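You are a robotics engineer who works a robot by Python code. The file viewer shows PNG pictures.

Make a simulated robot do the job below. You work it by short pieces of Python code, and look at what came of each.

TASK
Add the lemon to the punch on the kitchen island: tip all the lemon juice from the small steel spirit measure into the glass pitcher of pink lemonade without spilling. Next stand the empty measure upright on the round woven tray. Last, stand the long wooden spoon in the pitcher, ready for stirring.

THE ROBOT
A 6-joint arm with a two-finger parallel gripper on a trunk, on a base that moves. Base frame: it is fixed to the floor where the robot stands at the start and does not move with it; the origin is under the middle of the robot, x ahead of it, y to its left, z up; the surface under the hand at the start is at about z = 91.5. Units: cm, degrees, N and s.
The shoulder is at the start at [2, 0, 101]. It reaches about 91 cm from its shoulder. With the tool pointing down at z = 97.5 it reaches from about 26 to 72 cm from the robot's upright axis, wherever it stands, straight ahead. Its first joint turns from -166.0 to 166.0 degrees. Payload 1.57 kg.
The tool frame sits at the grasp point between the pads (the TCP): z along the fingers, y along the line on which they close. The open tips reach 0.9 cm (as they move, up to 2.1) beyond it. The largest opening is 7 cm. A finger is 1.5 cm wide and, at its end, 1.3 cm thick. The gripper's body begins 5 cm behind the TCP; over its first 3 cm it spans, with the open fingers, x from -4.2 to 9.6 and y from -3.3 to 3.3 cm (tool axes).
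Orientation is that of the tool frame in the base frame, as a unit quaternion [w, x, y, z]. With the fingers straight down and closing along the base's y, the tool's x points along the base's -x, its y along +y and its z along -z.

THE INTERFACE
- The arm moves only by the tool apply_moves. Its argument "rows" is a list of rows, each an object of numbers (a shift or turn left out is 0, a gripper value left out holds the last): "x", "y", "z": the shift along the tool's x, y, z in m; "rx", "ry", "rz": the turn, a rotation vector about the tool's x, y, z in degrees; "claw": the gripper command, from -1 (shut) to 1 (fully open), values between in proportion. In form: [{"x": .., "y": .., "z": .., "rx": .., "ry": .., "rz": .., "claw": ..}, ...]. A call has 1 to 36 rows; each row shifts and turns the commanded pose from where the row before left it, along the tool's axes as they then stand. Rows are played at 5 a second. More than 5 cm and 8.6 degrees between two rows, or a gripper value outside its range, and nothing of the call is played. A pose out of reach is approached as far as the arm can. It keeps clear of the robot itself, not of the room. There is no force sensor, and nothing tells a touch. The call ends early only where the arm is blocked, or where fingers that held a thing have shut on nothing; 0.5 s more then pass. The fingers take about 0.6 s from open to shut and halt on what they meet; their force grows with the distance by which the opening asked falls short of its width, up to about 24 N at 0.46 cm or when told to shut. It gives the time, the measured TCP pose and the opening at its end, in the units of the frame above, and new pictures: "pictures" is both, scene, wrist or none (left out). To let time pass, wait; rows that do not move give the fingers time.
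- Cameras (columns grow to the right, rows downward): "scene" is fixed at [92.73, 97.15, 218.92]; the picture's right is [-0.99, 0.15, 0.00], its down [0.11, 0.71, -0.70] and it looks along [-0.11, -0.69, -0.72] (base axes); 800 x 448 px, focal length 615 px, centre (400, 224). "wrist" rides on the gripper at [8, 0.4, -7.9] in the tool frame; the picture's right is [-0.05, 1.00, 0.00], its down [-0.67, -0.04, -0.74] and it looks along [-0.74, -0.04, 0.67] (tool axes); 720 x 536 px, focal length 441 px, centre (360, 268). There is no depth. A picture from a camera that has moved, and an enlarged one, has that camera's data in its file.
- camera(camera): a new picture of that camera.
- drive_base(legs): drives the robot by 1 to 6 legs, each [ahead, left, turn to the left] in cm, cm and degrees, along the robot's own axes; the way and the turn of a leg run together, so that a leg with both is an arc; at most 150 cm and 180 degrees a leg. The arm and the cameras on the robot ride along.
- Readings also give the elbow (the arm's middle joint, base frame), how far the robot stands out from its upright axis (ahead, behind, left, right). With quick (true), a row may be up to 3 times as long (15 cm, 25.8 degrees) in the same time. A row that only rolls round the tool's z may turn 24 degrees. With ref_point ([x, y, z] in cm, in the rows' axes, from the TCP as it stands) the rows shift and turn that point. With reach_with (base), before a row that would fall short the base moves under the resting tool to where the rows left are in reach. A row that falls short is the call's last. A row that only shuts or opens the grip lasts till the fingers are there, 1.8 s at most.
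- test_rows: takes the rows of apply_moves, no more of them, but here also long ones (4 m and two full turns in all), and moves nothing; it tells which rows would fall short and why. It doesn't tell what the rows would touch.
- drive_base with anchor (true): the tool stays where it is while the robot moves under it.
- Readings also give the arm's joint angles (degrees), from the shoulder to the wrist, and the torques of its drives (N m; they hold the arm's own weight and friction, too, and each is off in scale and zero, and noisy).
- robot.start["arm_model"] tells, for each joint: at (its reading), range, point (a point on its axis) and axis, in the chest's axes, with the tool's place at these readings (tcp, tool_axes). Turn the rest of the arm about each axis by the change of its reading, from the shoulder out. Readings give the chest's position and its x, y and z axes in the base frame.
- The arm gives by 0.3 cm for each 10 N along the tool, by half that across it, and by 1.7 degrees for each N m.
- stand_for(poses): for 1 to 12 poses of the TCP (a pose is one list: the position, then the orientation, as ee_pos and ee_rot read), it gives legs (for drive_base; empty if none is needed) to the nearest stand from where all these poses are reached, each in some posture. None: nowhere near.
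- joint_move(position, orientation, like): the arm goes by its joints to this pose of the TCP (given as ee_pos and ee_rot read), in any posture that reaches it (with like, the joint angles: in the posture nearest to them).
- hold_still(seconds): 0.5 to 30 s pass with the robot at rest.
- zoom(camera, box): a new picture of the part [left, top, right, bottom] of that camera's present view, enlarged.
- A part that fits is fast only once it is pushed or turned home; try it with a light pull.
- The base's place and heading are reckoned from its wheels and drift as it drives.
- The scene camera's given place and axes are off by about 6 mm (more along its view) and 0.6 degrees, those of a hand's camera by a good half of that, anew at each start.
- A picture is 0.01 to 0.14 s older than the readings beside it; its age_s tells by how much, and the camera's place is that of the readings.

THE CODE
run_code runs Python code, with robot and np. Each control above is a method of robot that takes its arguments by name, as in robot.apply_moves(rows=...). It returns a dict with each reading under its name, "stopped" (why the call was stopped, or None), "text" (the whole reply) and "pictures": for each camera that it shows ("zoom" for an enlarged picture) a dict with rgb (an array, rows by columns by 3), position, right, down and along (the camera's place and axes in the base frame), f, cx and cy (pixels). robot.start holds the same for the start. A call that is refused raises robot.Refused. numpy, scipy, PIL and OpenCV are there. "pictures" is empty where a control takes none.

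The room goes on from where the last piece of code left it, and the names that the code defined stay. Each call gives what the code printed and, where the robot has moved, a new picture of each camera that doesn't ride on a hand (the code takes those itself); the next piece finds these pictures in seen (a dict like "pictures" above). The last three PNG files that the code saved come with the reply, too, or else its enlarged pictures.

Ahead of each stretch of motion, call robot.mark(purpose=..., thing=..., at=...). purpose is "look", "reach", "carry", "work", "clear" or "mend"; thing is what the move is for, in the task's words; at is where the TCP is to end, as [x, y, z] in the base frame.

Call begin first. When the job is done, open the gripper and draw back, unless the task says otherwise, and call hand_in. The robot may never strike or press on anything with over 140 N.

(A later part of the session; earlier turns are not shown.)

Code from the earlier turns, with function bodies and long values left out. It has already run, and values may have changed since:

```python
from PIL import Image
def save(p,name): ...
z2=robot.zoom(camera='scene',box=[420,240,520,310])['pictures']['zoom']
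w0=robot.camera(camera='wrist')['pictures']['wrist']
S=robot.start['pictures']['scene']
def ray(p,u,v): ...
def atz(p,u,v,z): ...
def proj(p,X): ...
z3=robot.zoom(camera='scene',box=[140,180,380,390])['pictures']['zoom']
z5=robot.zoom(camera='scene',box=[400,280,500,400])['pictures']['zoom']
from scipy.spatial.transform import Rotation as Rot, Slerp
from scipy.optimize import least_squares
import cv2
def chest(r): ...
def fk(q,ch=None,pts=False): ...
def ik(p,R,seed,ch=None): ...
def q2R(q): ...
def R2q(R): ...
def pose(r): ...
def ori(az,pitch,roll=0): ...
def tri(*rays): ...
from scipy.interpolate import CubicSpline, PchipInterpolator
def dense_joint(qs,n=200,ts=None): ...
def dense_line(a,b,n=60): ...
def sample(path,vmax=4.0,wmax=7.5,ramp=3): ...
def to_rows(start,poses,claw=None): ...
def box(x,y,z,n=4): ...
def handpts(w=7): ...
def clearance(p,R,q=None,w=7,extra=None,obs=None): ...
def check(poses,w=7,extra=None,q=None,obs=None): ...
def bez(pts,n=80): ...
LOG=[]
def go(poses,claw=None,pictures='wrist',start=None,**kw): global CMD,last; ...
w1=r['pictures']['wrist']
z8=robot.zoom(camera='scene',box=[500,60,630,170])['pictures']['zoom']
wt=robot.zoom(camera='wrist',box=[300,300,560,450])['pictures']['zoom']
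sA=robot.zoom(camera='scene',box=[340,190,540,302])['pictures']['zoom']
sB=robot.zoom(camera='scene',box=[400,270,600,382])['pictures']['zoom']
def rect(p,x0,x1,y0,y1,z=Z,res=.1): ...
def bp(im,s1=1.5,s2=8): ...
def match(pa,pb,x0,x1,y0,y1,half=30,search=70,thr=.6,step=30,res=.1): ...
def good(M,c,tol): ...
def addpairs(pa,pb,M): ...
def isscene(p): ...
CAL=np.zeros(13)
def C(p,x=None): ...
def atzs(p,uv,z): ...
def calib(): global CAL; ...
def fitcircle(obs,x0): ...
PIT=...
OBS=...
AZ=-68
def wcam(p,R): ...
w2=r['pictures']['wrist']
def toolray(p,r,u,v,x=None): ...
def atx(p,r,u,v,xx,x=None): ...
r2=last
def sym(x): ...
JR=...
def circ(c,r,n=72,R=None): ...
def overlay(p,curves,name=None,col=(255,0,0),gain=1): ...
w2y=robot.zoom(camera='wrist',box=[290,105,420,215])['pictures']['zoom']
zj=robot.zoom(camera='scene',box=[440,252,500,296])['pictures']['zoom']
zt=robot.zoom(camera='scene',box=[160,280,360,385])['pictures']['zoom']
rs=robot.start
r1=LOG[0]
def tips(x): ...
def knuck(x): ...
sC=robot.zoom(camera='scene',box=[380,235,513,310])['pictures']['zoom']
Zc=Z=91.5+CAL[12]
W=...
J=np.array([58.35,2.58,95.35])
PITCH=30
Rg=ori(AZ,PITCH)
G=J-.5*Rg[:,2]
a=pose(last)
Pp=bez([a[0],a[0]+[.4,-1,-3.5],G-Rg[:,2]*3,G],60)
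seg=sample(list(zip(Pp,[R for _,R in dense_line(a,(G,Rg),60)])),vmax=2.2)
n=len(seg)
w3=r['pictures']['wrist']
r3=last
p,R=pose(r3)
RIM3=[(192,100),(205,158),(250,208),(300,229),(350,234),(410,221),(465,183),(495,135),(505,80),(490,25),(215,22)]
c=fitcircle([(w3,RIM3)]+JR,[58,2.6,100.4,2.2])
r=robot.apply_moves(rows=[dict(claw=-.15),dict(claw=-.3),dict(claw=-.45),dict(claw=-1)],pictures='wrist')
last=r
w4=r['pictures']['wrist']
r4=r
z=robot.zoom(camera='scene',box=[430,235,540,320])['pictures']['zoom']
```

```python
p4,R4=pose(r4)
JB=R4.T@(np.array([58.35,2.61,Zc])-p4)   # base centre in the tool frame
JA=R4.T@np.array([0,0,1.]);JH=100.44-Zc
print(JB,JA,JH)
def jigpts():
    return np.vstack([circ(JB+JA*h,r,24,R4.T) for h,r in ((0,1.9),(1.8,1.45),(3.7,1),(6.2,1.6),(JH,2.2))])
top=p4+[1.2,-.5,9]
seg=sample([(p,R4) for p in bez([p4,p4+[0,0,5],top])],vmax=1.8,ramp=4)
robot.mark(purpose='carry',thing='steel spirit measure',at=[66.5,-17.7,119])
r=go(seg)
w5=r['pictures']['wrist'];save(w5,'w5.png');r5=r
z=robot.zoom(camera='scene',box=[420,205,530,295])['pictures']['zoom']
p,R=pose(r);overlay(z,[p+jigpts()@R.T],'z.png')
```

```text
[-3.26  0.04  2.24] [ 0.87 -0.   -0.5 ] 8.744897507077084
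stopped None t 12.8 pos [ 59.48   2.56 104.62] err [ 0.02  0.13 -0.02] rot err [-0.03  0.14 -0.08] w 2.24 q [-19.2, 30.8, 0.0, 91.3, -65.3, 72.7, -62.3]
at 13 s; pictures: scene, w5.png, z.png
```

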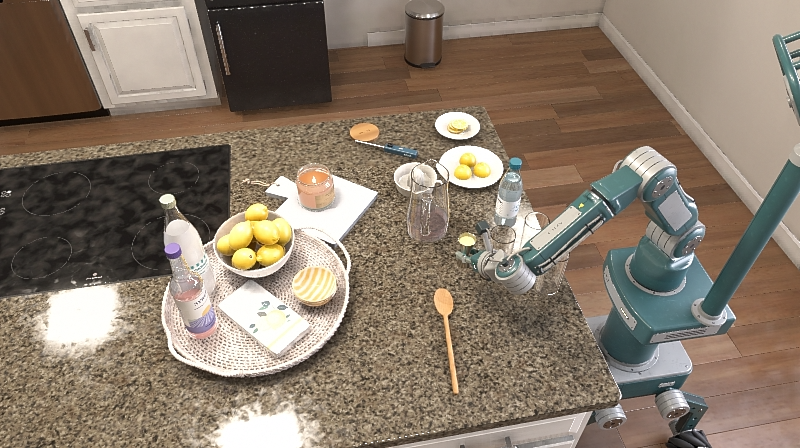

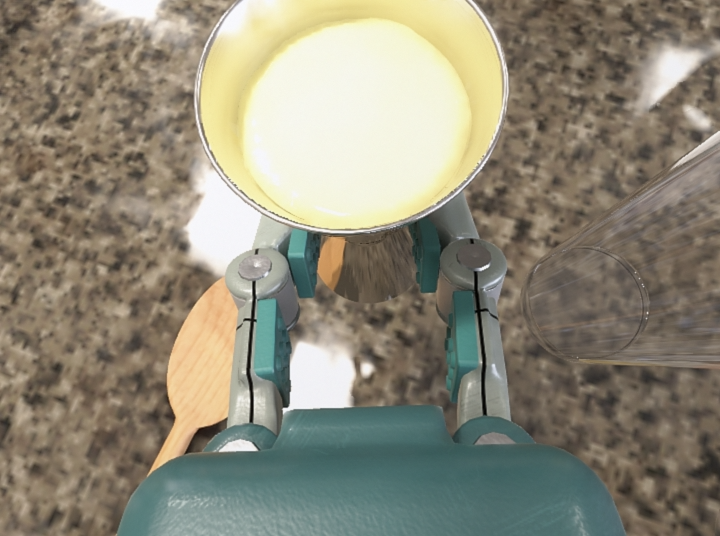

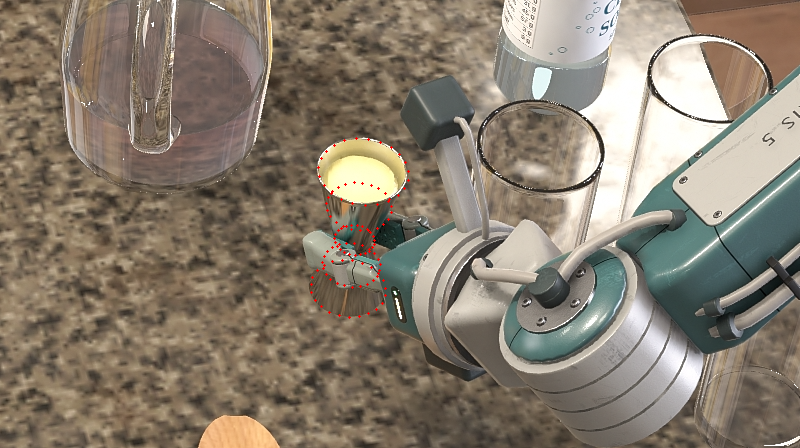

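```python
PC=np.array([64.9,-18.9,112.7])
OBS.update(g1=(49.4,-1.0,3.3,106.7),g2=(39.5,-4.1,3.3,106.7),g3=(38.2,6.8,3.3,106.7),bottle=(41.9,-19,3.3,108),neck=(41.9,-19,1.7,114.5),pitcher=(64.9,-18.9,6,108),rim=(64.9,-18.9,5.1,112.8),spout=(64.3,-24,1.8,113.2),handle=(66,-10.5,2.5,110.8))
hdir=np.array([np.cos(np.radians(AZ)),np.sin(np.radians(AZ)),0]);pdir=np.cross(hdir,[0,0,1.]);print(pdir)
LIP=JB+JA*JH+R4.T@pdir*2.17
phis=[0,15,30,45,60,75,90,105,120]
f_s=PchipInterpolator(phis,[-.2,0,0,-.4,-.8,-.8,-.7,-.6,-.5])
f_h=PchipInterpolator(phis,[11,10.2,8.9,6.9,4.9,3.9,3.6,3.7,4.0])
def pourpose(phi):
    R=Rot.from_rotvec(hdir*phi,degrees=True).as_matrix()@R4
    return PC+pdir*f_s(phi)+[0,0,f_h(phi)]-R@LIP,R
a=pose(last);b=pourpose(0)
carry=sample([(p,R4) for p in bez([a[0],a[0]+[2,-1,10],b[0]+[-3,13,1],b[0]])],vmax=2.3,ramp=5)
q=check(carry,w=2.24,extra=jigpts());print()
check([pourpose(f) for f in range(0,121,10)],w=2.24,extra=jigpts(),q=q)
print(robot.test_rows(rows=to_rows(a,carry+[pourpose(f) for f in range(10,121,10)]))['text'])
```

```text
[-0.93 -0.37  0.  ]
[ 59.54   2.53 104.92] [-19.  31.  91. -65.  73. -63.] e0.00 ('g1', 4.5)
[ 59.69   2.44 105.64] [-19.  31.  90. -65.  73. -64.] e0.00 ('g1', 4.6)
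[ 59.94   2.25 106.77] [-19.  30.  89. -65.  73. -65.] e0.00 ('g1', 4.8)
[ 60.29   1.89 108.31] [-18.  29.  87. -64.  74. -68.] e0.00 ('g1', 5.2)
[ 60.78   1.26 110.19] [-17.  29.  85. -64.  75. -70.] e0.00 ('g1', 6.1)
[ 61.35   0.33 112.08] [-16.  28.  83. -63.  75. -74.] e0.00 ('g1', 7.0)
[ 61.95  -0.87 113.8 ] [-15.  28.  81. -63.  75. -77.] e0.00 ('handle', 5.7)
[ 62.58  -2.33 115.29] [-13.  28.  78. -63.  75. -80.] e0.00 ('handle', 4.2)
[ 63.22  -4.01 116.52] [-12.  28.  76. -63.  74. -82.] e0.00 ('handle', 2.9)
[ 63.85  -5.87 117.47] [-10.  28.  74. -62.  73. -85.] e0.00 ('handle', 2.8)
[ 64.46  -7.84 118.17] [ -7.  29.  72. -62.  72. -87.] e0.00 ('handle', 3.4)
[ 65.04  -9.89 118.63] [ -5.  29.  71. -62.  71. -89.] e0.00 ('rim', 2.5)
[ 65.61 -11.98 118.9 ] [ -3.  30.  69. -62.  69. -91.] e0.00 ('rim', 2.2)
[ 66.11 -13.96 119.01] [ -1.  31.  68. -61.  68. -93.] e0.00 ('rim', 2.3)
[ 66.5  -15.53 119.01] [  0.  32.  67. -61.  67. -94.] e0.00 ('rim', 2.3)
[ 66.77 -16.67 118.97] [  1.  32.  66. -61.  66. -95.] e0.00 ('rim', 2.2)
[ 66.94 -17.4  118.92] [  2.  33.  65. -61.  65. -95.] e0.00 ('rim', 2.2)
[ 67.01 -17.69 118.9 ] [  2.  33.  65. -61.  65. -95.] e0.00 ('rim', 2.2)

[ 67.01 -17.69 118.9 ] [  2.  33.  65. -61.  65. -95.] e0.00 ('rim', 2.2)
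[ 67.59 -17.46 118.87] [  3.  31.  68. -61.  59. -86.] e0.00 ('rim', 1.8)
[ 68.22 -17.2  118.78] [  3.  29.  71. -63.  53. -75.] e0.00 ('rim', 1.6)
[ 68.77 -16.98 118.55] [  4.  28.  75. -67.  47. -62.] e0.00 ('rim', 1.4)
[ 69.42 -16.72 118.04] [  4.  28.  78. -74.  42. -47.] e0.00 ('rim', 1.4)
[ 70.02 -16.47 117.49] [  4.  27.  81. -83.  38. -29.] e0.00 ('rim', 1.4)
[ 70.4  -16.32 117.11] [  4.  27.  84. -95.  36. -10.] e0.00 ('rim', 1.4)
[ 70.4  -16.32 117.26] [   5.   27.   87. -107.   36.   10.] e0.00 ('rim', 1.7)
[ 70.24 -16.39 117.79] [   5.   27.   89. -117.   38.   28.] e0.00 ('rim', 2.2)
[ 69.88 -16.53 118.51] [   5.   26.   91. -125.   42.   44.] e0.00 ('rim', 1.8)
[ 69.39 -16.73 119.36] [   5.   26.   93. -131.   46.   58.] e0.00 ('rim', 1.4)
[ 68.78 -16.97 120.19] [   6.   27.   94. -135.   52.   69.] e0.00 ('rim', 1.1)
[ 68.07 -17.26 121.01] [   6.   27.   94. -137.   57.   80.] e0.00 ('rim', 0.6)
every row is in reach
at 13 s; pictures: scene
```

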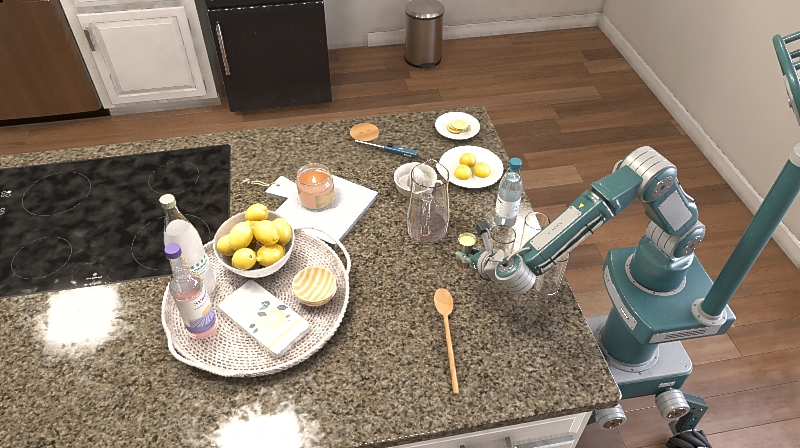

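```python
robot.mark(purpose='carry',thing='steel spirit measure',at=[float(v) for v in b[0]])
r=go(carry)
w6=r['pictures']['wrist'];r6=r
overlay(w6,[circ(PC,4.93)],'w6.png')
z=robot.zoom(camera='scene',box=[370,115,510,250])['pictures']['zoom']
p,R=pose(r);overlay(z,[circ(PC,4.93,30)],'z.png')
```

```text
stopped None t 17.4 pos [ 67.15 -17.85 118.76] err [ 0.14 -0.16 -0.14] rot err [-0.08  0.06 -0.05] w 2.24 q [2.4, 32.8, 0.0, 64.6, -60.6, 65.3, -95.6]
at 18 s; pictures: scene, w6.png, z.png
```

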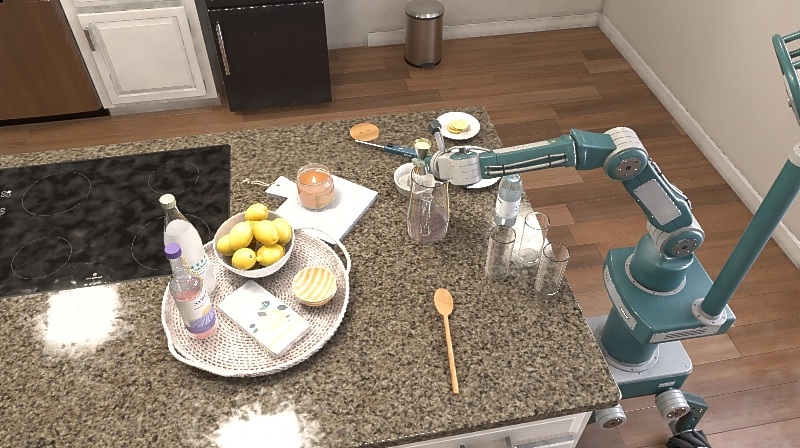

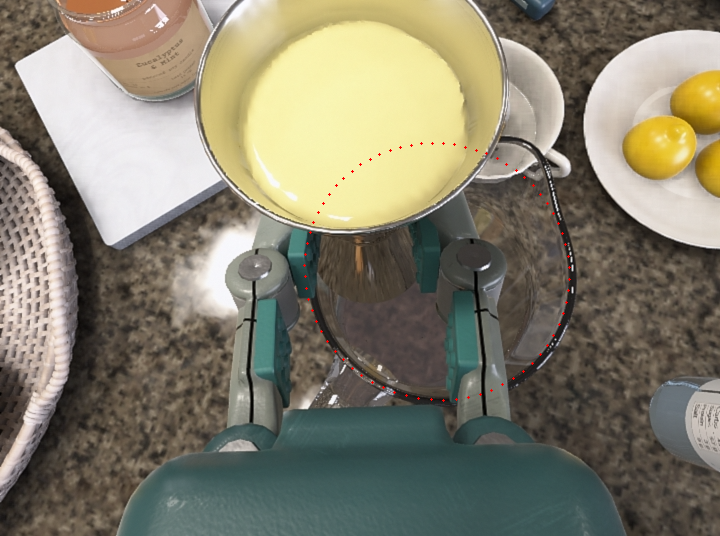

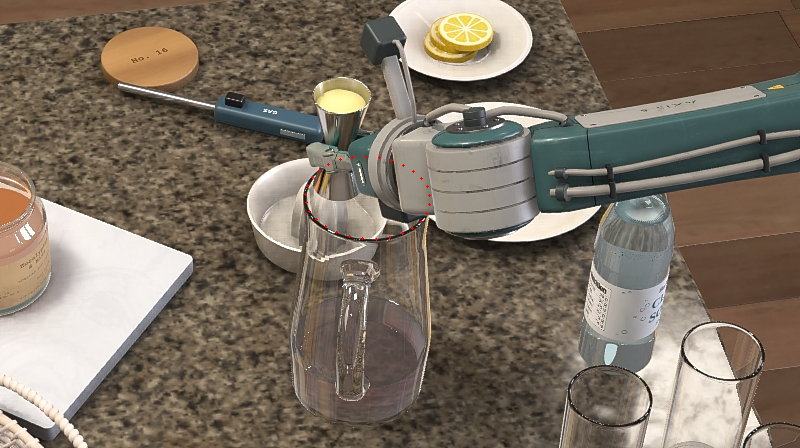

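```python
PC=np.array([64.75,-18.85,112.7])
f_h=PchipInterpolator(phis,[11,10.3,9.0,7.0,5.1,4.1,4.0,4.5,5.3])
ph=[1.5,5,10,15,20]+list(np.arange(23.5,81,3))+[84.5,89.5,95.5,101.5,107.5,112.5,116,118]
print(len(ph))
robot.mark(purpose='work',thing='lemon juice into the glass pitcher',at=[float(v) for v in pourpose(118)[0]])
r=go([pourpose(f) for f in ph],start=CMD)
save(r['pictures']['wrist'],'w7.png')
last=robot.hold_still(seconds=1.5)
w8=robot.camera(camera='wrist')['pictures']['wrist'];save(w8,'w8.png')
z=robot.zoom(camera='scene',box=[370,115,510,250])['pictures']['zoom'];save(z,'z.png')
```

```text
33
stopped None t 24.6 pos [ 68.13 -17.37 122.05] err [ 0.06 -0.22 -0.03] rot err [-0.12  0.04 -0.02] w 2.24 q [5.6, 25.7, 0.0, 93.6, -136.3, 54.7, 76.6]
at 26 s; pictures: scene, w7.png, w8.png, z.png
```

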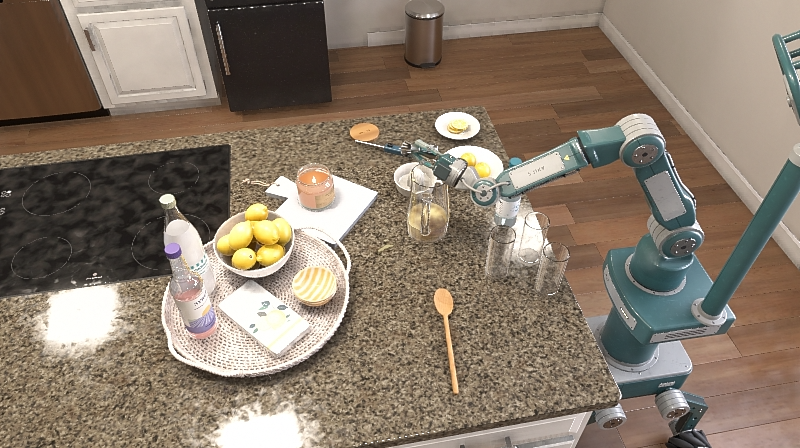

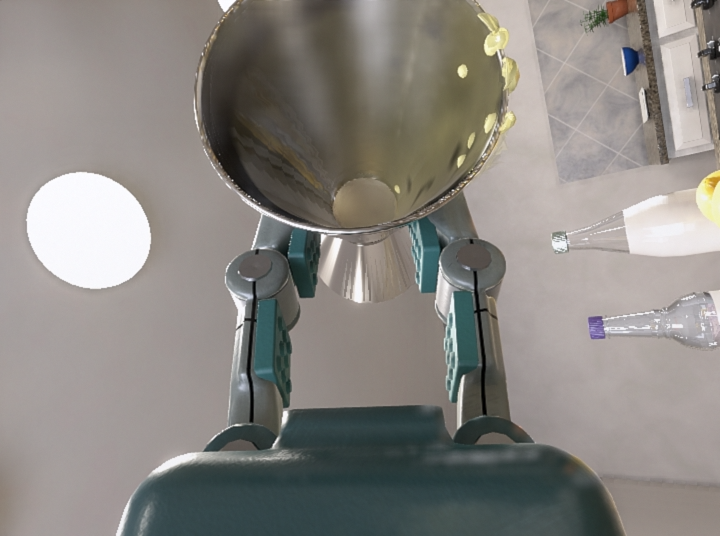

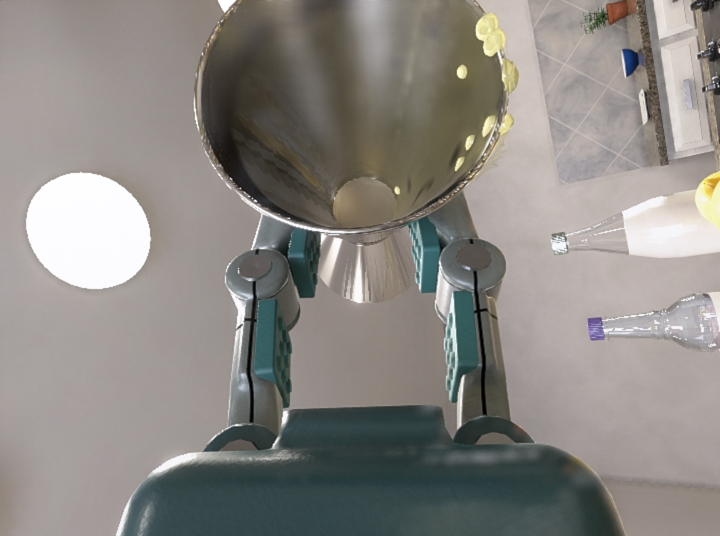

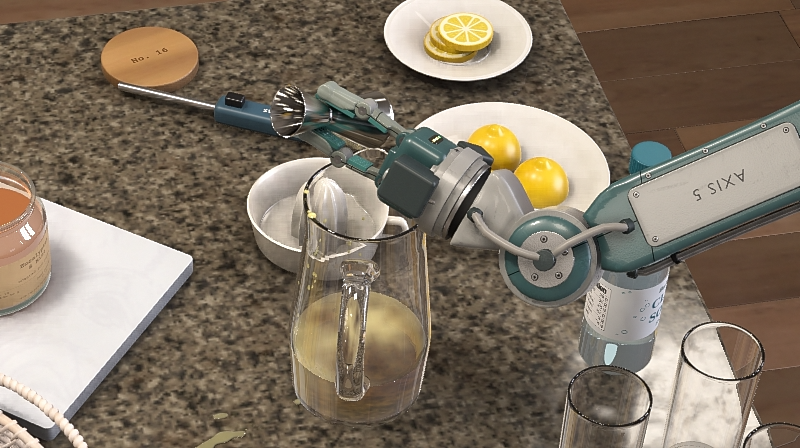

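```python
z=robot.zoom(camera='scene',box=[345,215,445,285])['pictures']['zoom'];save(z,'z.png')
sA2=robot.zoom(camera='scene',box=[340,190,540,302])['pictures']['zoom']
d=np.abs(cv2.GaussianBlur(sA2['rgb'],(0,0),1.2).astype(int)-cv2.GaussianBlur(sA['rgb'],(0,0),1.2).astype(int)).max(2)
Image.fromarray(np.clip(d*5,0,255).astype(np.uint8)).save('d.png')
s=robot.camera(camera='scene')['pictures']['scene']
d=np.abs(cv2.GaussianBlur(s['rgb'],(0,0),.8).astype(int)-cv2.GaussianBlur(S['rgb'],(0,0),.8).astype(int)).max(2)
Image.fromarray(np.clip(d*5,0,255).astype(np.uint8)).save('d2.png')
```

```text
at 27 s; pictures: z.png, d.png, d2.png
```

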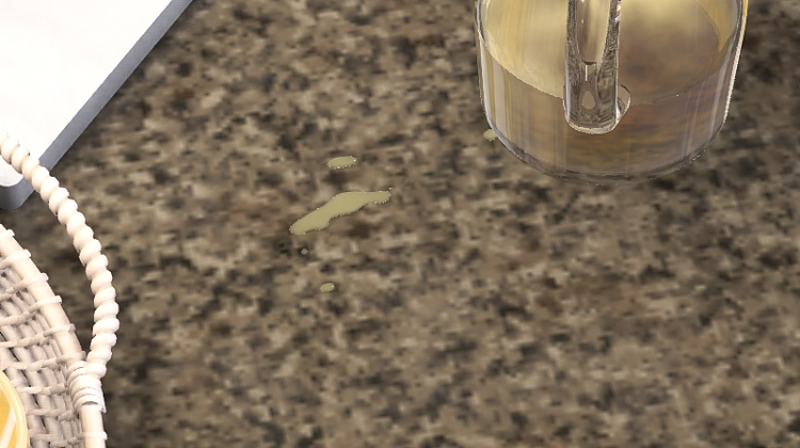

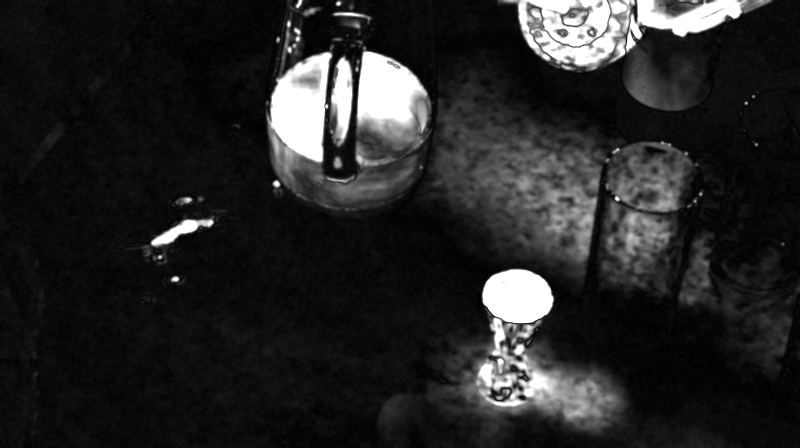

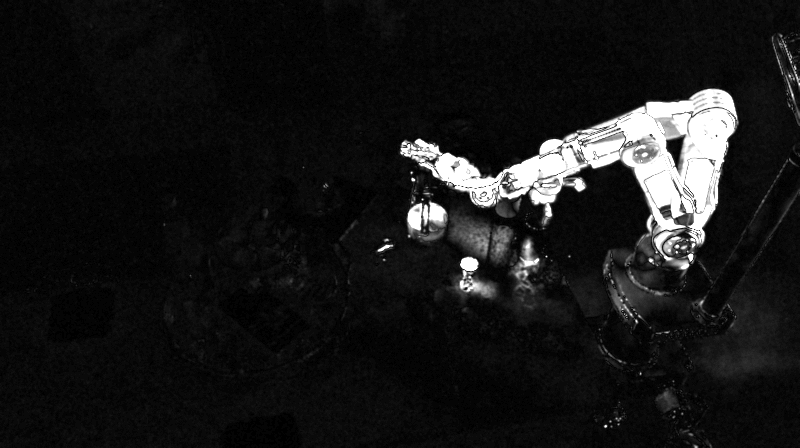

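```python
zc=robot.zoom(camera='scene',box=[400,380,640,448])['pictures']['zoom'];save(zc,'zc.png')
cS=C(S)
print('edge',[atz(cS,u,v,Zc) for u,v in ((620,399),(500,419),(345,446),(484,106))])
print('wall',[atz(cS,u,v,0) for u,v in ((600,27),(700,135),(800,245))])
print('wheel',atz(cS,685,440,13))
TR=[(z3,[(193,290),(200,240),(586,240),(572,290),(540,338),(490,380),(430,404),(370,412),(500,113),(550,145),(578,185)]),(w1,[(400,352),(450,349),(500,354),(345,372)]),(w6,[(20,165),(50,225),(62,290),(58,360),(35,430)])]
t=fitcircle(TR,[112,2,96,23]);print(t);TRC=t[0]
overlay(z3,[circ(TRC[:3],TRC[3],100),circ([118,12,Zc+.8],1.9,20)],'zt.png')
overlay(wt,[circ(TRC[:3],TRC[3],100)],'wt.png')
```

```text
edge [array([31.37, 39.68, 91.7 ]), array([59.68, 40.25, 91.7 ]), array([94.1, 41.2, 91.7]), array([ 33.31, -75.73,  91.7 ])]
wall [array([-118.39, -286.09,    0.  ]), array([-127.76, -156.22,    0.  ]), array([-133.24,  -67.88,    0.  ])]
wheel [-23.15  20.99  13.  ]
(array([112.23,  -0.89,  94.01,  22.95]), np.float64(1.0928889709904333))
at 27 s; pictures: zc.png, zt.png, wt.png
```

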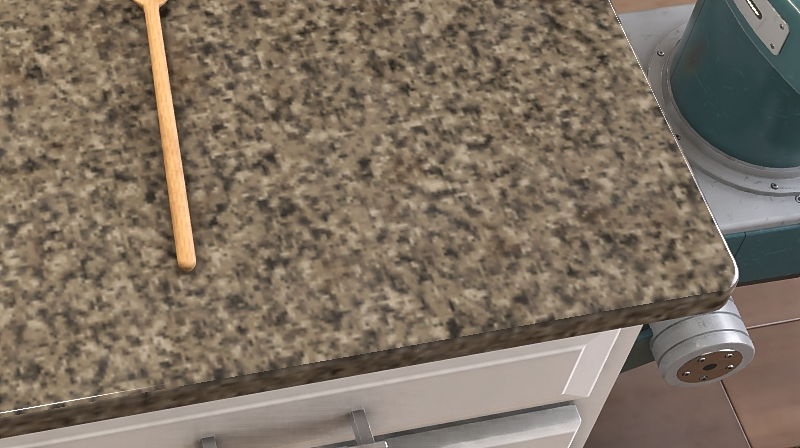

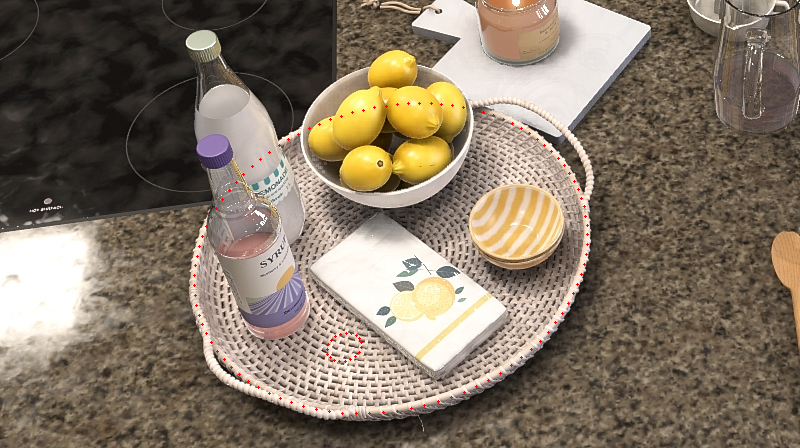

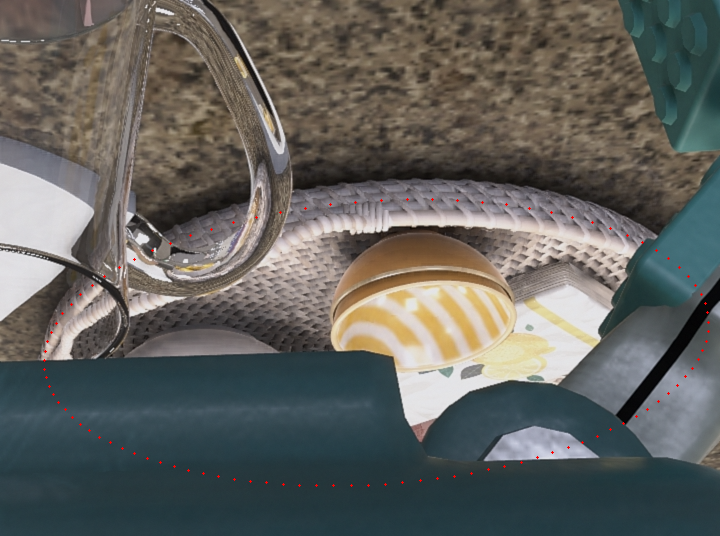

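```python
TR[1]=(wt,[(410,217),(450,218),(520,224),(590,238),(630,252)])
t=fitcircle(TR,[112,2,96,23]);print(t);TRC=t[0]
Rup=lambda az: Rot.from_euler('z',az-AZ,degrees=True).as_matrix()@R4
end=np.array([65.,-19.5,122.5])
path=[]
for t in np.linspace(0,1,120):
    phi=118*(1-t);p,R=pourpose(phi)
    s=t*t*(3-2*t)
    path.append((CMD[0]+(end-CMD[0])*t**3+[0,0,0],Rot.from_euler('z',6*s,degrees=True).as_matrix()@R))
seg=sample(path,wmax=8.2)
check(seg,w=2.24,extra=jigpts())
for bx in (52,56,60):
    ch=(np.array([bx,73,100.9]),np.eye(3))
    for zz in (96.5,108):
        print(bx,zz,ik(np.array([117.8,12.3,zz]),Rup(-62),[40,60,0,50,-70,25,-100],ch))
```

```text
(array([112.04,  -0.46,  95.25,  22.95]), np.float64(0.7164372740171956))
[ 68.07 -17.15 122.08] [   5.   25.   94. -136.   54.   75.] e0.00 ('rim', 1.8)
[ 68.07 -17.15 122.08] [   6.   25.   94. -135.   51.   70.] e0.00 ('rim', 2.7)
[ 68.07 -17.15 122.08] [   6.   23.   94. -132.   47.   62.] e0.00 ('rim', 3.6)
[ 68.05 -17.16 122.08] [   6.   22.   93. -129.   43.   52.] e0.00 ('rim', 4.5)
[ 68.03 -17.18 122.08] [   6.   21.   93. -124.   38.   40.] e0.00 ('rim', 5.6)
[ 67.98 -17.22 122.09] [   6.   21.   91. -117.   35.   27.] e0.00 ('rim', 6.2)
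[ 67.92 -17.27 122.1 ] [   6.   20.   90. -108.   32.   13.] e0.00 ('rim', 6.0)
[ 67.82 -17.35 122.11] [  6.  20.  88. -99.  31.  -3.] e0.00 ('rim', 6.0)
[ 67.69 -17.45 122.13] [  6.  20.  86. -89.  31. -20.] e0.00 ('rim', 5.7)
[ 67.52 -17.57 122.15] [  6.  21.  84. -79.  33. -35.] e0.00 ('rim', 5.4)
[ 67.3  -17.74 122.18] [  6.  21.  82. -72.  35. -49.] e0.00 ('rim', 5.2)
[ 67.04 -17.94 122.22] [  6.  22.  79. -66.  39. -62.] e0.00 ('rim', 5.1)
[ 66.73 -18.18 122.26] [  6.  23.  77. -62.  43. -72.] e0.00 ('rim', 5.1)
[ 66.35 -18.47 122.31] [  6.  24.  75. -60.  47. -81.] e0.00 ('rim', 5.1)
[ 65.91 -18.8  122.37] [  5.  24.  73. -59.  51. -90.] e0.00 ('rim', 5.3)
[ 65.45 -19.15 122.44] [  5.  25.  71. -58.  55. -96.] e0.00 ('spout', 5.3)
[ 65.14 -19.39 122.48] [   5.   26.   70.  -58.   58. -100.] e0.00 ('spout', 5.4)
[ 65.  -19.5 122.5] [   5.   26.   70.  -59.   59. -102.] e0.00 ('spout', 5.4)
52 96.5 (array([  39.37,   80.15,    0.  ,   12.05,  -35.96,   34.81, -137.49]), np.float64(0.3017327483577259))
52 108 (array([  39.45,   71.47,    0.  ,   12.05,  -30.07,   40.84, -145.07]), np.float64(1.813807990280983))
56 96.5 (array([  41.43,   64.3 ,    0.  ,   43.53,  -54.  ,   22.35, -117.49]), np.float64(2.7313266562517768e-14))
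56 108 (array([  41.43,   61.38,    0.  ,   30.81,  -33.52,   33.87, -140.53]), np.float64(1.2917437647813368e-10))
60 96.5 (array([  43.71,   57.11,    0.  ,   57.63,  -69.01,   17.14, -102.45]), np.float64(1.4739006429227847e-13))
60 108 (array([  43.7 ,   51.52,    0.  ,   49.5 ,  -39.89,   25.42, -133.53]), np.float64(2.0842061259858517e-14))
at 27 s; pictures: none, as the robot has not moved
```

```python
robot.mark(purpose='carry',thing='empty measure to the round woven tray',at=[118,12,96.5])
r=go(seg,start=CMD)
w9=r['pictures']['wrist'];save(w9,'w9.png');r9=r
r=robot.drive_base(legs=[[0,73,0]]);last=r;print(r['text'])
w10=robot.camera(camera='wrist')['pictures']['wrist'];save(w10,'w10.png')
```

```text
stopped None t 30.5 pos [ 65.07 -19.57 122.55] err [ 0.07 -0.07  0.05] rot err [ 0.29 -0.17  0.37] w 2.24 q [5.2, 26.0, 0.0, 69.5, -58.0, 58.2, -102.6]
time_s: 34.9
ee_pos: [65.4, 51.19, 122.6]
ee_rot: [0.258, 0.741, -0.446, 0.431]
gripper_width: 2.24
joint angles: [5.1, 26.0, 0.0, 69.7, -58.5, 58.3, -102.4]
joint torques: [0.57, -27.4, 0.95, -8.56, -0.83, -0.29, -0.03]
elbow: [21.68, 69.0, 131.91]
robot x, y, heading: [0.4, 70.9, -0.5]
stands out: [68.2, 32.7, 31.3, 31.3]
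chest position: [0.55, 70.87, 100.92]
chest axes: [[1.0, -0.0033, -0.0015], [0.0033, 1.0, -0.0004], [0.0015, 0.0004, 1.0]]
at 35 s; pictures: scene, w9.png, w10.png
```

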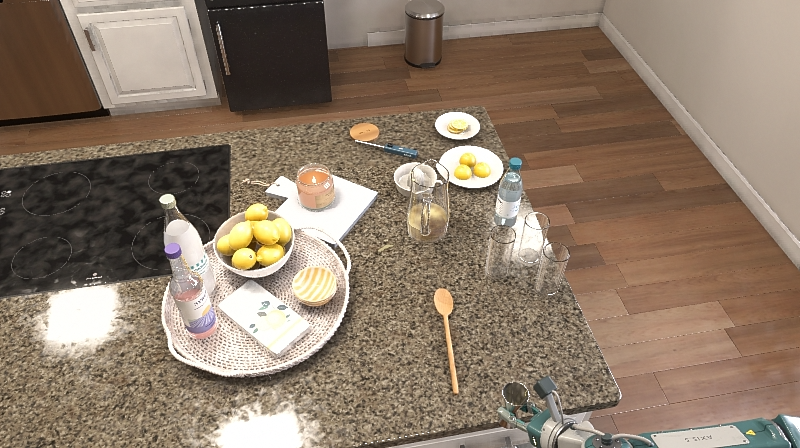

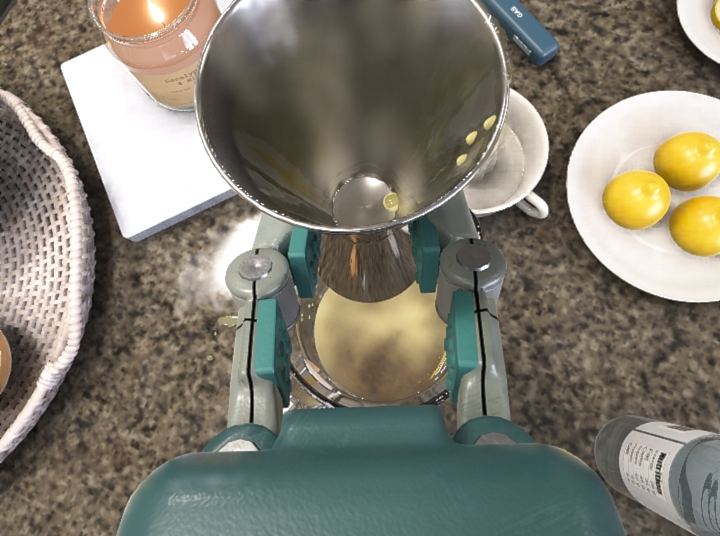

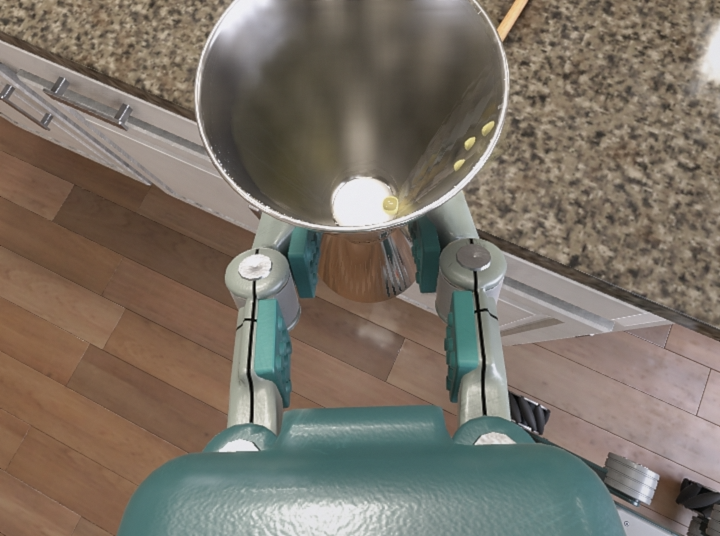

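```python
def drift(w,refs,reg,half=25,search=50):
    M=[]
    for s in refs: M+=[m for m in match(C(w),C(s),*reg,half=half,step=25,search=search) if .75<m[2]<.997]
    A=np.array([m[0][:2] for m in M]);B=np.array([m[1][:2] for m in M]);d=B-A
    k=np.argmax([(np.linalg.norm(d-x,axis=1)<.4).sum() for x in d]);ok=np.linalg.norm(d-d[k],axis=1)<.6
    A,B=A[ok],B[ok];a=A-A.mean(0);b=B-B.mean(0)
    th=np.arctan2((a[:,0]*b[:,1]-a[:,1]*b[:,0]).sum(),(a*b).sum())
    print('n',ok.sum(),'at',A.mean(0),'true-odo',(B-A).mean(0),'rot',np.degrees(th).round(2),'scale',np.sqrt((b*b).sum()/(a*a).sum()))
    return A.mean(0),B.mean(0),th
drift(w10,[sB,zc],(30,95,15,45))
cw=C(w10)
print('edge',[atz(cw,u,v,Zc) for u,v in ((0,32),(190,111),(520,246),(715,327))])
print('plinth',[atz(cw,u,v,0) for u,v in ((0,117),(150,185),(520,344))])
print('wheel',[atz(cw,u,v,z) for u,v,z in ((548,408,10),(515,395,10),(690,481,10),(715,488,10),(635,458,27))])
print('handle',tri(ray(cw,119,126),ray(C(zc),364,444)))
```

```text
n 86 at [53.08 25.84] true-odo [-0.3   2.11] rot 0.29 scale 0.9990186437128644
edge [array([118.23,  40.15,  91.7 ]), array([93.07, 39.58, 91.7 ]), array([56.65, 38.56, 91.7 ]), array([38.45, 38.15, 91.7 ])]
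plinth [array([219.39,  37.43,   0.  ]), array([157.15,  36.27,   0.  ]), array([30.05, 31.56,  0.  ])]
wheel [array([19.92, 45.43, 10.  ]), array([28.76, 46.16, 10.  ]), array([-17.52,  46.24,  10.  ]), array([-23.36,  45.08,  10.  ]), array([ 5.5 , 48.08, 27.  ])]
handle (array([ 68.51,  56.24, 125.03]), [4.03, 4.03])
at 35 s; pictures: none, as the robot has not moved
```

```python
robot.mark(purpose='carry',thing='empty measure to the round woven tray',at=[118,10,96.5])
r=robot.drive_base(legs=[[61,1.5,0]]);last=r;print(r['text'])
w11=robot.camera(camera='wrist')['pictures']['wrist'];save(w11,'w11.png');r11=r
sD=robot.zoom(camera='scene',box=[150,330,360,448])['pictures']['zoom']
sE=robot.zoom(camera='scene',box=[260,320,470,438])['pictures']['zoom']
D11=drift(w11,[sD,sE],(80,150,10,45))
```

```text
time_s: 38.3
ee_pos: [124.63, 52.74, 122.66]
ee_rot: [0.258, 0.741, -0.446, 0.431]
gripper_width: 2.24
joint angles: [5.2, 25.9, 0.0, 69.7, -58.4, 58.3, -102.4]
joint torques: [0.9, -26.53, 1.02, -8.99, -0.83, -0.4, -0.05]
elbow: [80.75, 70.89, 131.69]
robot x, y, heading: [59.71, 72.21, -0.3]
stands out: [68.1, 36.9, 31.4, 31.4]
chest position: [59.71, 72.55, 100.9]
chest axes: [[1.0, -0.0035, -0.0015], [0.0035, 1.0, -0.0004], [0.0015, 0.0004, 1.0]]
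n 11 at [115.23  20.91] true-odo [1.48 3.26] rot 1.03 scale 0.9771377983260595
at 38 s; pictures: scene, w11.png
```

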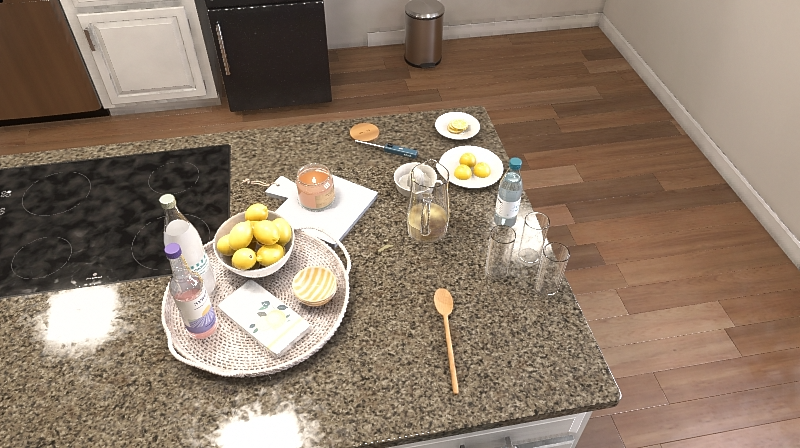

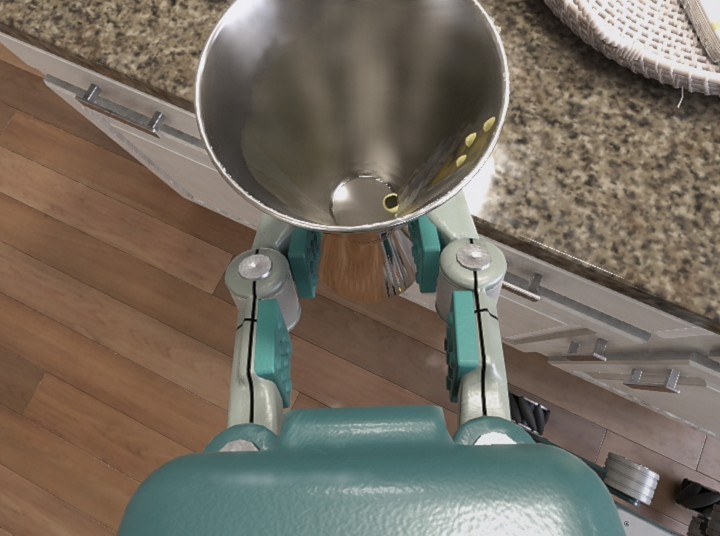

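```python
def setdrift(A,B,th):
    global DR
    Rz=Rot.from_euler('z',th).as_matrix();DR=(Rz,np.r_[B,0]-Rz@np.r_[A,0])
def o2w(X): return np.asarray(X)@DR[0].T+DR[1]
def w2o(X): return (np.asarray(X)-DR[1])@DR[0]
def CW(p):
    d=C(p)
    if isscene(p): return d
    d.update(position=o2w(d['position']),right=DR[0]@d['right'],down=DR[0]@d['down'],along=DR[0]@d['along']);return d
setdrift(D11[0],D11[1],np.radians(.6))
OBSW=dict(OBS);OBSW.update(syrup=(125.5,6,3.8,120),lemonade=(128,-6,4.6,124),lemons=(113,-13,11,108),bowls=(97.5,1.5,6,99),trayhandle=(124,19.5,3,98.5))
def obso(): return {k:(*w2o([x,y,0])[:2],r,t) for k,(x,y,r,t) in OBSW.items()}
OBS=obso()
spot=w2o([118,12,Zc+.8]);Rp=Rup(-66)
Gp=spot-Rp@JB;print(Gp)
a=pose(last);hov=Gp+[-.5,2,9]
seg=sample(list(zip(bez([a[0],a[0]+[-1,-20,-2],hov+[-.5,8,8],hov],100),[R for _,R in dense_line(a,(hov,Rp),100)])),vmax=4.2)
q=check(seg+[(Gp,Rp)],w=2.24,extra=jigpts())
print(robot.test_rows(rows=to_rows(a,seg+[(Gp,Rp)]))['text'])
```

```text
[116.3    9.05  96.44]
[124.58  51.79 122.56] [   6.   26.   69.  -58.   58. -103.] e0.00 ('trayhandle', 36.5)
[124.4   49.47 122.28] [   8.   27.   69.  -58.   56. -104.] e0.00 ('trayhandle', 34.5)
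[123.98  45.83 121.73] [  12.   27.   69.  -57.   52. -106.] e0.00 ('trayhandle', 31.2)
[123.34  41.84 120.95] [  16.   28.   69.  -56.   49. -108.] e0.00 ('counter', 25.3)
[122.54  37.92 119.99] [  20.   29.   69.  -56.   45. -109.] e0.00 ('trayhandle', 24.1)
[121.59  34.07 118.85] [  24.   30.   69.  -55.   42. -111.] e0.00 ('trayhandle', 20.8)
[120.54  30.32 117.51] [  28.   32.   68.  -55.   39. -112.] e0.00 ('trayhandle', 17.6)
[119.42  26.66 115.97] [  31.   34.   68.  -54.   35. -114.] e0.00 ('trayhandle', 14.7)
[118.3   23.11 114.22] [  35.   36.   66.  -54.   32. -115.] e0.00 ('trayhandle', 12.1)
[117.25  19.66 112.22] [  38.   39.   65.  -53.   30. -116.] e0.00 ('trayhandle', 9.8)
[116.38  16.33 109.96] [  40.   43.   62.  -52.   27. -118.] e0.00 ('trayhandle', 7.6)
[115.88  13.46 107.68] [  43.   47.   58.  -52.   26. -119.] e0.00 ('trayhandle', 5.7)
[115.77  11.73 106.11] [  44.   50.   55.  -51.   25. -121.] e0.00 ('trayhandle', 4.9)
[115.8   11.05 105.44] [  44.   52.   53.  -50.   25. -121.] e0.00 ('trayhandle', 4.7)
[116.3    9.05  96.44] [  45.   60.   51.  -62.   20. -108.] e0.00 ('counter', 0.8)
every row is in reach
at 38 s; pictures: scene
```

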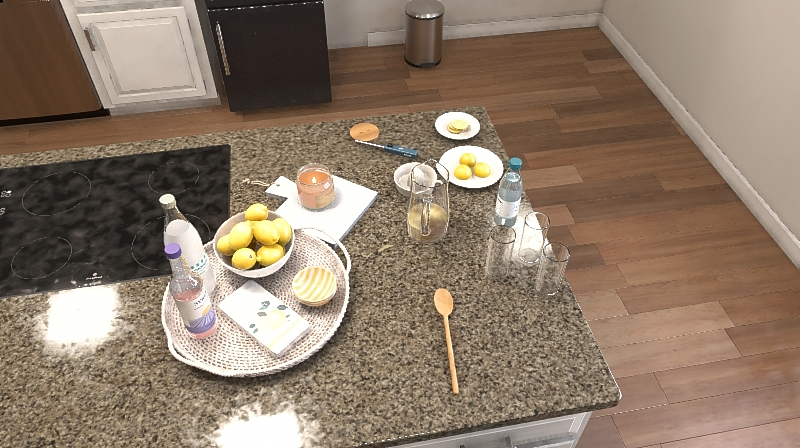

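```python
sT=robot.zoom(camera='scene',box=[185,300,318,375])['pictures']['zoom']
robot.mark(purpose='carry',thing='empty measure to the round woven tray',at=[float(v) for v in Gp])
r=go(seg);w12=r['pictures']['wrist'];r12=r
def overlayW(p,curves,name=None,col=(255,0,0),gain=1):
    im=np.clip(p['rgb']*float(gain),0,255).astype(np.uint8).copy()
    for c in curves:
        for u,v in proj(CW(p),c):
            if abs(u)<5000 and abs(v)<5000: cv2.circle(im,(int(u),int(v)),1,col,-1)
    if name: Image.fromarray(im).save(name)
    return im
overlayW(w12,[circ([118,12,Zc+.8],1.9,20),circ(TRC[:3],TRC[3],200)],'w12.png')
z12=robot.zoom(camera='scene',box=[170,280,370,420])['pictures']['zoom']
p,R=pose(r);overlayW(z12,[o2w(p+jigpts()[-24:]@R.T),circ([118,12,Zc+.8],1.9,20)],'z.png')
```

```text
stopped None t 42.1 pos [115.87  11.   105.31] err [ 0.07 -0.05 -0.13] rot err [-0.1  -0.16 -0.1 ] w 2.24 q [44.1, 51.1, 0.0, 54.2, -51.1, 24.6, -120.3]
at 42 s; pictures: scene, w12.png, z.png
```

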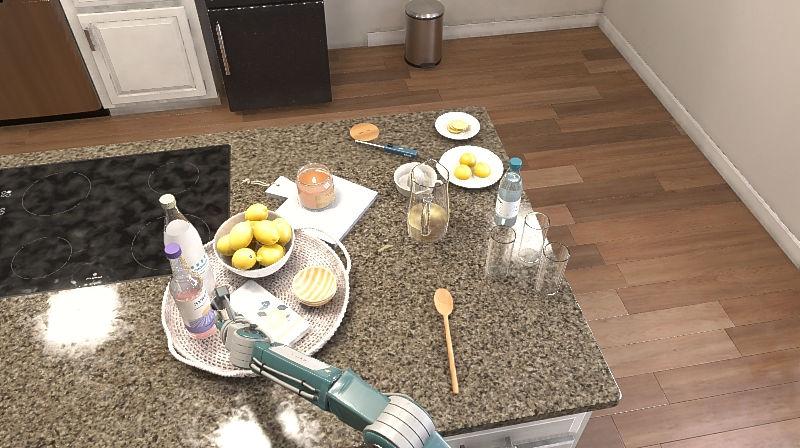

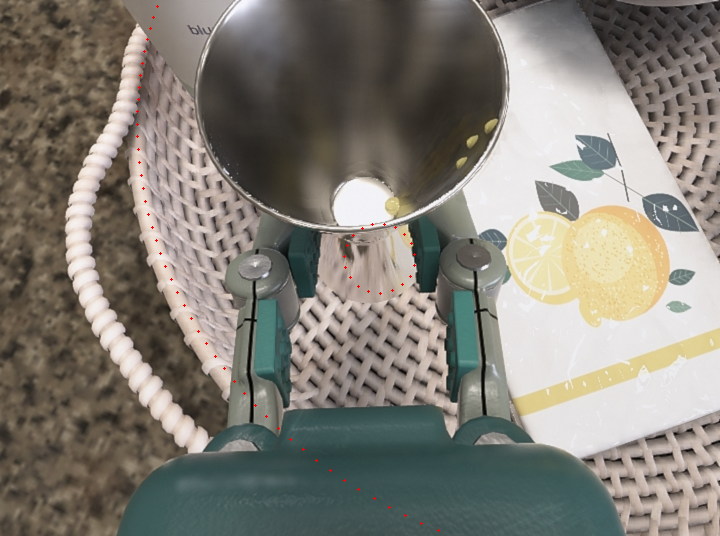

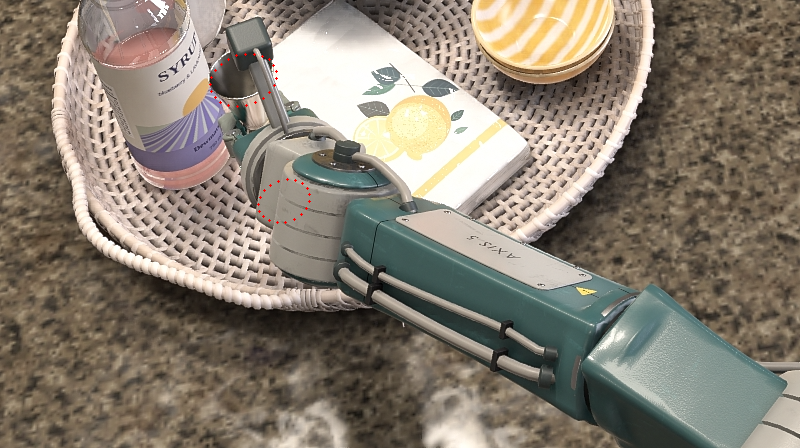

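```python
for s in (z3,sD,z12):
    M=[m for m in match(CW(w12),C(s),115,150,0,40,half=18,step=15,search=15) if .7<m[2]<.997]
    d=np.array([m[1]-m[0] for m in M]);print(len(M),np.median(d,0),np.median([m[0] for m in M],0))
dd=np.median(d,0);DR=(DR[0],DR[1]+dd)
def sweep(pa,pb,uv,zs,half=1.5,res=.05):
    out=[]
    for z in zs:
        c=atz(pa,*uv,z);reg=(c[0]-half,c[0]+half-1e-6,c[1]-half,c[1]+half-1e-6)
        a=bp(rect(pa,*reg,z=z,res=res),2,12);b=bp(rect(pb,*reg,z=z,res=res),2,12)
        out.append(np.corrcoef(a.ravel(),b.ravel())[0,1])
    k=np.nanargmax(out);return atz(pa,*uv,zs[k]),round(out[k],2)
for uv in ((370,355),(400,360),(335,350),(410,335),(680,70),(690,130),(660,470),(600,200),(200,220),(180,170)):
    print(uv,sweep(CW(w12),C(sT),uv,np.arange(91.5,95.5,.05)),sweep(CW(w12),C(z3),uv,np.arange(91.5,95.5,.05)))
a=rect(CW(w12),100,135,-5,27,z=92.5,res=.06);b=rect(C(z3),100,135,-5,27,z=92.5,res=.06)
Image.fromarray(np.hstack([a,b])).save('rect.png')
```

```text
24 [ 0.01 -0.33  0.  ] [139.3  12.3  91.7]
27 [ 0.02 -0.44  0.  ] [130.3  16.8  91.7]
15 [-0.   -0.43  0.  ] [131.8  22.8  91.7]
(370, 355) (array([116.54,  16.49,  92.35]), np.float64(0.83)) (array([116.54,  16.49,  92.4 ]), np.float64(0.85))
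(400, 360) (array([115.02,  16.14,  92.4 ]), np.float64(0.77)) (array([115.02,  16.14,  92.45]), np.float64(0.81))
(335, 350) (array([118.32,  16.95,  92.35]), np.float64(0.81)) (array([118.32,  16.95,  92.35]), np.float64(0.84))
(410, 335) (array([115.01,  14.76,  92.4 ]), np.float64(0.7)) (array([115.01,  14.77,  92.45]), np.float64(0.74))
numpy/lib/_function_base_impl.py:3065: RuntimeWarning: invalid value encountered in divide
  c /= stddev[:, None]
numpy/lib/_function_base_impl.py:3066: RuntimeWarning: invalid value encountered in divide
  c /= stddev[None, :]
Traceback (most recent call last):
  File "code29", line 13, in <module>
    print(uv,sweep(CW(w12),C(sT),uv,np.arange(91.5,95.5,.05)),sweep(CW(w12),C(z3),uv,np.arange(91.5,95.5,.05)))
             ~~~~~^^^^^^^^^^^^^^^^^^^^^^^^^^^^^^^^^^^^^^^^^^^
  File "code29", line 11, in sweep
    k=np.nanargmax(out);return atz(pa,*uv,zs[k]),round(out[k],2)
ValueError: All-NaN slice encountered
at 42 s; pictures: none, as the robot has not moved
```

```python
def aty(p,r,u,v,yy):
    o,d=toolray(p,r,u,v);return o+d*(yy-o[1])/d[1]
for hw in (1.6,2,2.4): print(hw,aty(z8,r1,327,312,hw),aty(z8,r1,311,281,-hw),aty(z8,r1,319,237,-hw))
print('ring',aty(z8,r1,336,238,0),aty(z8,r1,462,245,0),'teal',aty(z8,r1,372,328,3),aty(z8,r1,432,322,3))
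def fitW(obs,x0):
    def f(x): return np.concatenate([np.linalg.norm(atzs(CW(p),np.array(uv,float),x[2])[:,:2]-x[:2],axis=1)-x[3] for p,uv in obs])
    s=least_squares(f,x0);return s.x,np.abs(s.fun).max()
print(fitW([TR[0],(w12,[(134,170),(140,225),(163,288),(195,342),(222,380)]),(w11,[(660,73),(700,80)])],TRC))
print('handle',[atz(CW(w12),u,v,97) for u,v in ((195,440),(140,378),(85,280))],[atz(C(zt),u,v,97) for u,v in ((320,388),(260,388),(200,374),(120,345))])
print('binding',tri(ray(C(zt),325,385),ray(CW(w11),645,68)))
print('napkin corners',[atz(C(zt),u,v,92.45) for u,v in ((236,140),(472,328))],'bottle',[atz(C(zt),u,v,92.45) for u,v in ((113,220),(172,251),(231,195))])
for az in (-66,-60,-55):
    print(az,ik(w2o([118.3,11.5,92.4])-Rup(az)@JB,Rup(az),last['joint angles']))
```

```text
1.6 [-3.95  1.6  -6.66] [-3.83 -1.6  -6.48] [-3.93 -1.6  -9.65]
2 [-4.15  2.   -6.99] [-3.63 -2.   -6.16] [-3.74 -2.   -9.34]
2.4 [-4.34  2.4  -7.32] [-3.44 -2.4  -5.84] [-3.55 -2.4  -9.04]
ring [ -3.65   0.   -10.71] [ 4.23 -0.   -9.39] teal [-1.64  3.   -6.32] [ 1.98  3.   -6.35]
(array([112.2 ,  -0.46,  95.02,  23.02]), np.float64(0.48715544139299993))
handle [array([121.66,  22.35,  97.  ]), array([124.94,  21.08,  97.  ]), array([129.28,  18.33,  97.  ])] [array([115.55,  23.47,  97.  ]), array([118.84,  22.97,  97.  ]), array([122.17,  21.57,  97.  ]), array([126.71,  19.01,  97.  ])]
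binding (array([114.86,  24.05,  96.97]), [0.73, 0.73])
napkin corners [array([121.93,   2.06,  92.45]), array([107.64,  17.92,  92.45])] bottle [array([129.05,   7.03,  92.45]), array([125.37,   9.84,  92.45]), array([122.05,   6.23,  92.45])]
-66 (array([  44.82,   60.32,    0.  ,   51.33,  -62.9 ,   20.61, -107.78]), np.float64(1.685139648464379e-14))
-60 (array([  46.25,   59.07,    0.  ,   53.76,  -58.18,   14.03, -115.67]), np.float64(1.2406485787637068e-13))
-55 (array([  47.48,   58.46,    0.  ,   54.96,  -45.54,    9.12, -131.07]), np.float64(4.331798216313511e-14))
at 42 s; pictures: none, as the robot has not moved
```

```python
Rp=Rup(-64);spot=w2o([118.2,11.7,92.38]);Gp=spot-Rp@JB;print(Gp)
a=pose(last);above=Gp+[0,0,.7]
seg=sample(list(zip(bez([a[0],above+[0,0,4.5],above],60),[R for _,R in dense_line(a,(above,Rp),60)])),vmax=2.2)
seg+=[(Gp+[0,0,h],Rp) for h in (.4,.17,0)]
robot.mark(purpose='carry',thing='empty measure to the round woven tray',at=[float(v) for v in Gp])
r=go(seg);w13=r['pictures']['wrist'];r13=r;save(w13,'w13.png')
print(r12['joint torques'],r['joint torques'])
z=robot.zoom(camera='scene',box=[170,280,330,400])['pictures']['zoom'];save(z,'z.png')
for uv in ((370,350),(400,360),(335,350),(410,335),(170,200),(150,150),(620,400)):
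    try: print(uv,sweep(CW(w13),CW(w12),uv,np.arange(91.5,95.5,.05),half=1),sweep(CW(w13),C(sT),uv,np.arange(91.5,95.5,.05),half=1))
    except Exception as e: print(e)
```

```text
[116.49   9.17  96.32]
stopped None t 44.3 pos [116.35   9.15  96.59] err [-0.14 -0.02  0.27] rot err [0.04 0.26 0.06] w 2.24 q [45.3, 59.2, 0.0, 52.8, -61.5, 18.4, -110.4]
[0.46, -35.97, 0.7, -9.03, -0.4, -0.75, -0.06] [0.12, -30.79, 0.93, -6.71, -0.21, -0.28, -0.03]
(370, 350) (array([116.94,  14.49,  91.5 ]), np.float64(0.77)) (array([116.91,  14.5 ,  92.25]), np.float64(0.92))
(400, 360) (array([115.87,  14.37,  91.5 ]), np.float64(0.78)) (array([115.9 ,  14.39,  92.25]), np.float64(0.87))
(335, 350) (array([117.99,  14.99,  91.9 ]), np.float64(0.64)) (array([117.95,  14.98,  92.25]), np.float64(0.93))
(410, 335) (array([115.9 ,  13.46,  91.5 ]), np.float64(0.72)) (array([115.93,  13.52,  92.25]), np.float64(0.84))
(170, 200) (array([125.43,  12.73,  92.5 ]), np.float64(0.68)) (array([125.62,  12.68,  92.2 ]), np.float64(0.82))
(150, 150) (array([127.1 ,  11.35,  92.45]), np.float64(0.61)) (array([127.25,  11.3 ,  92.25]), np.float64(0.79))
(620, 400) (array([110.37,  12.98,  94.55]), np.float64(0.79)) (array([110.65,  13.05,  95.1 ]), np.float64(0.63))
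at 44 s; pictures: scene, w13.png, z.png
```

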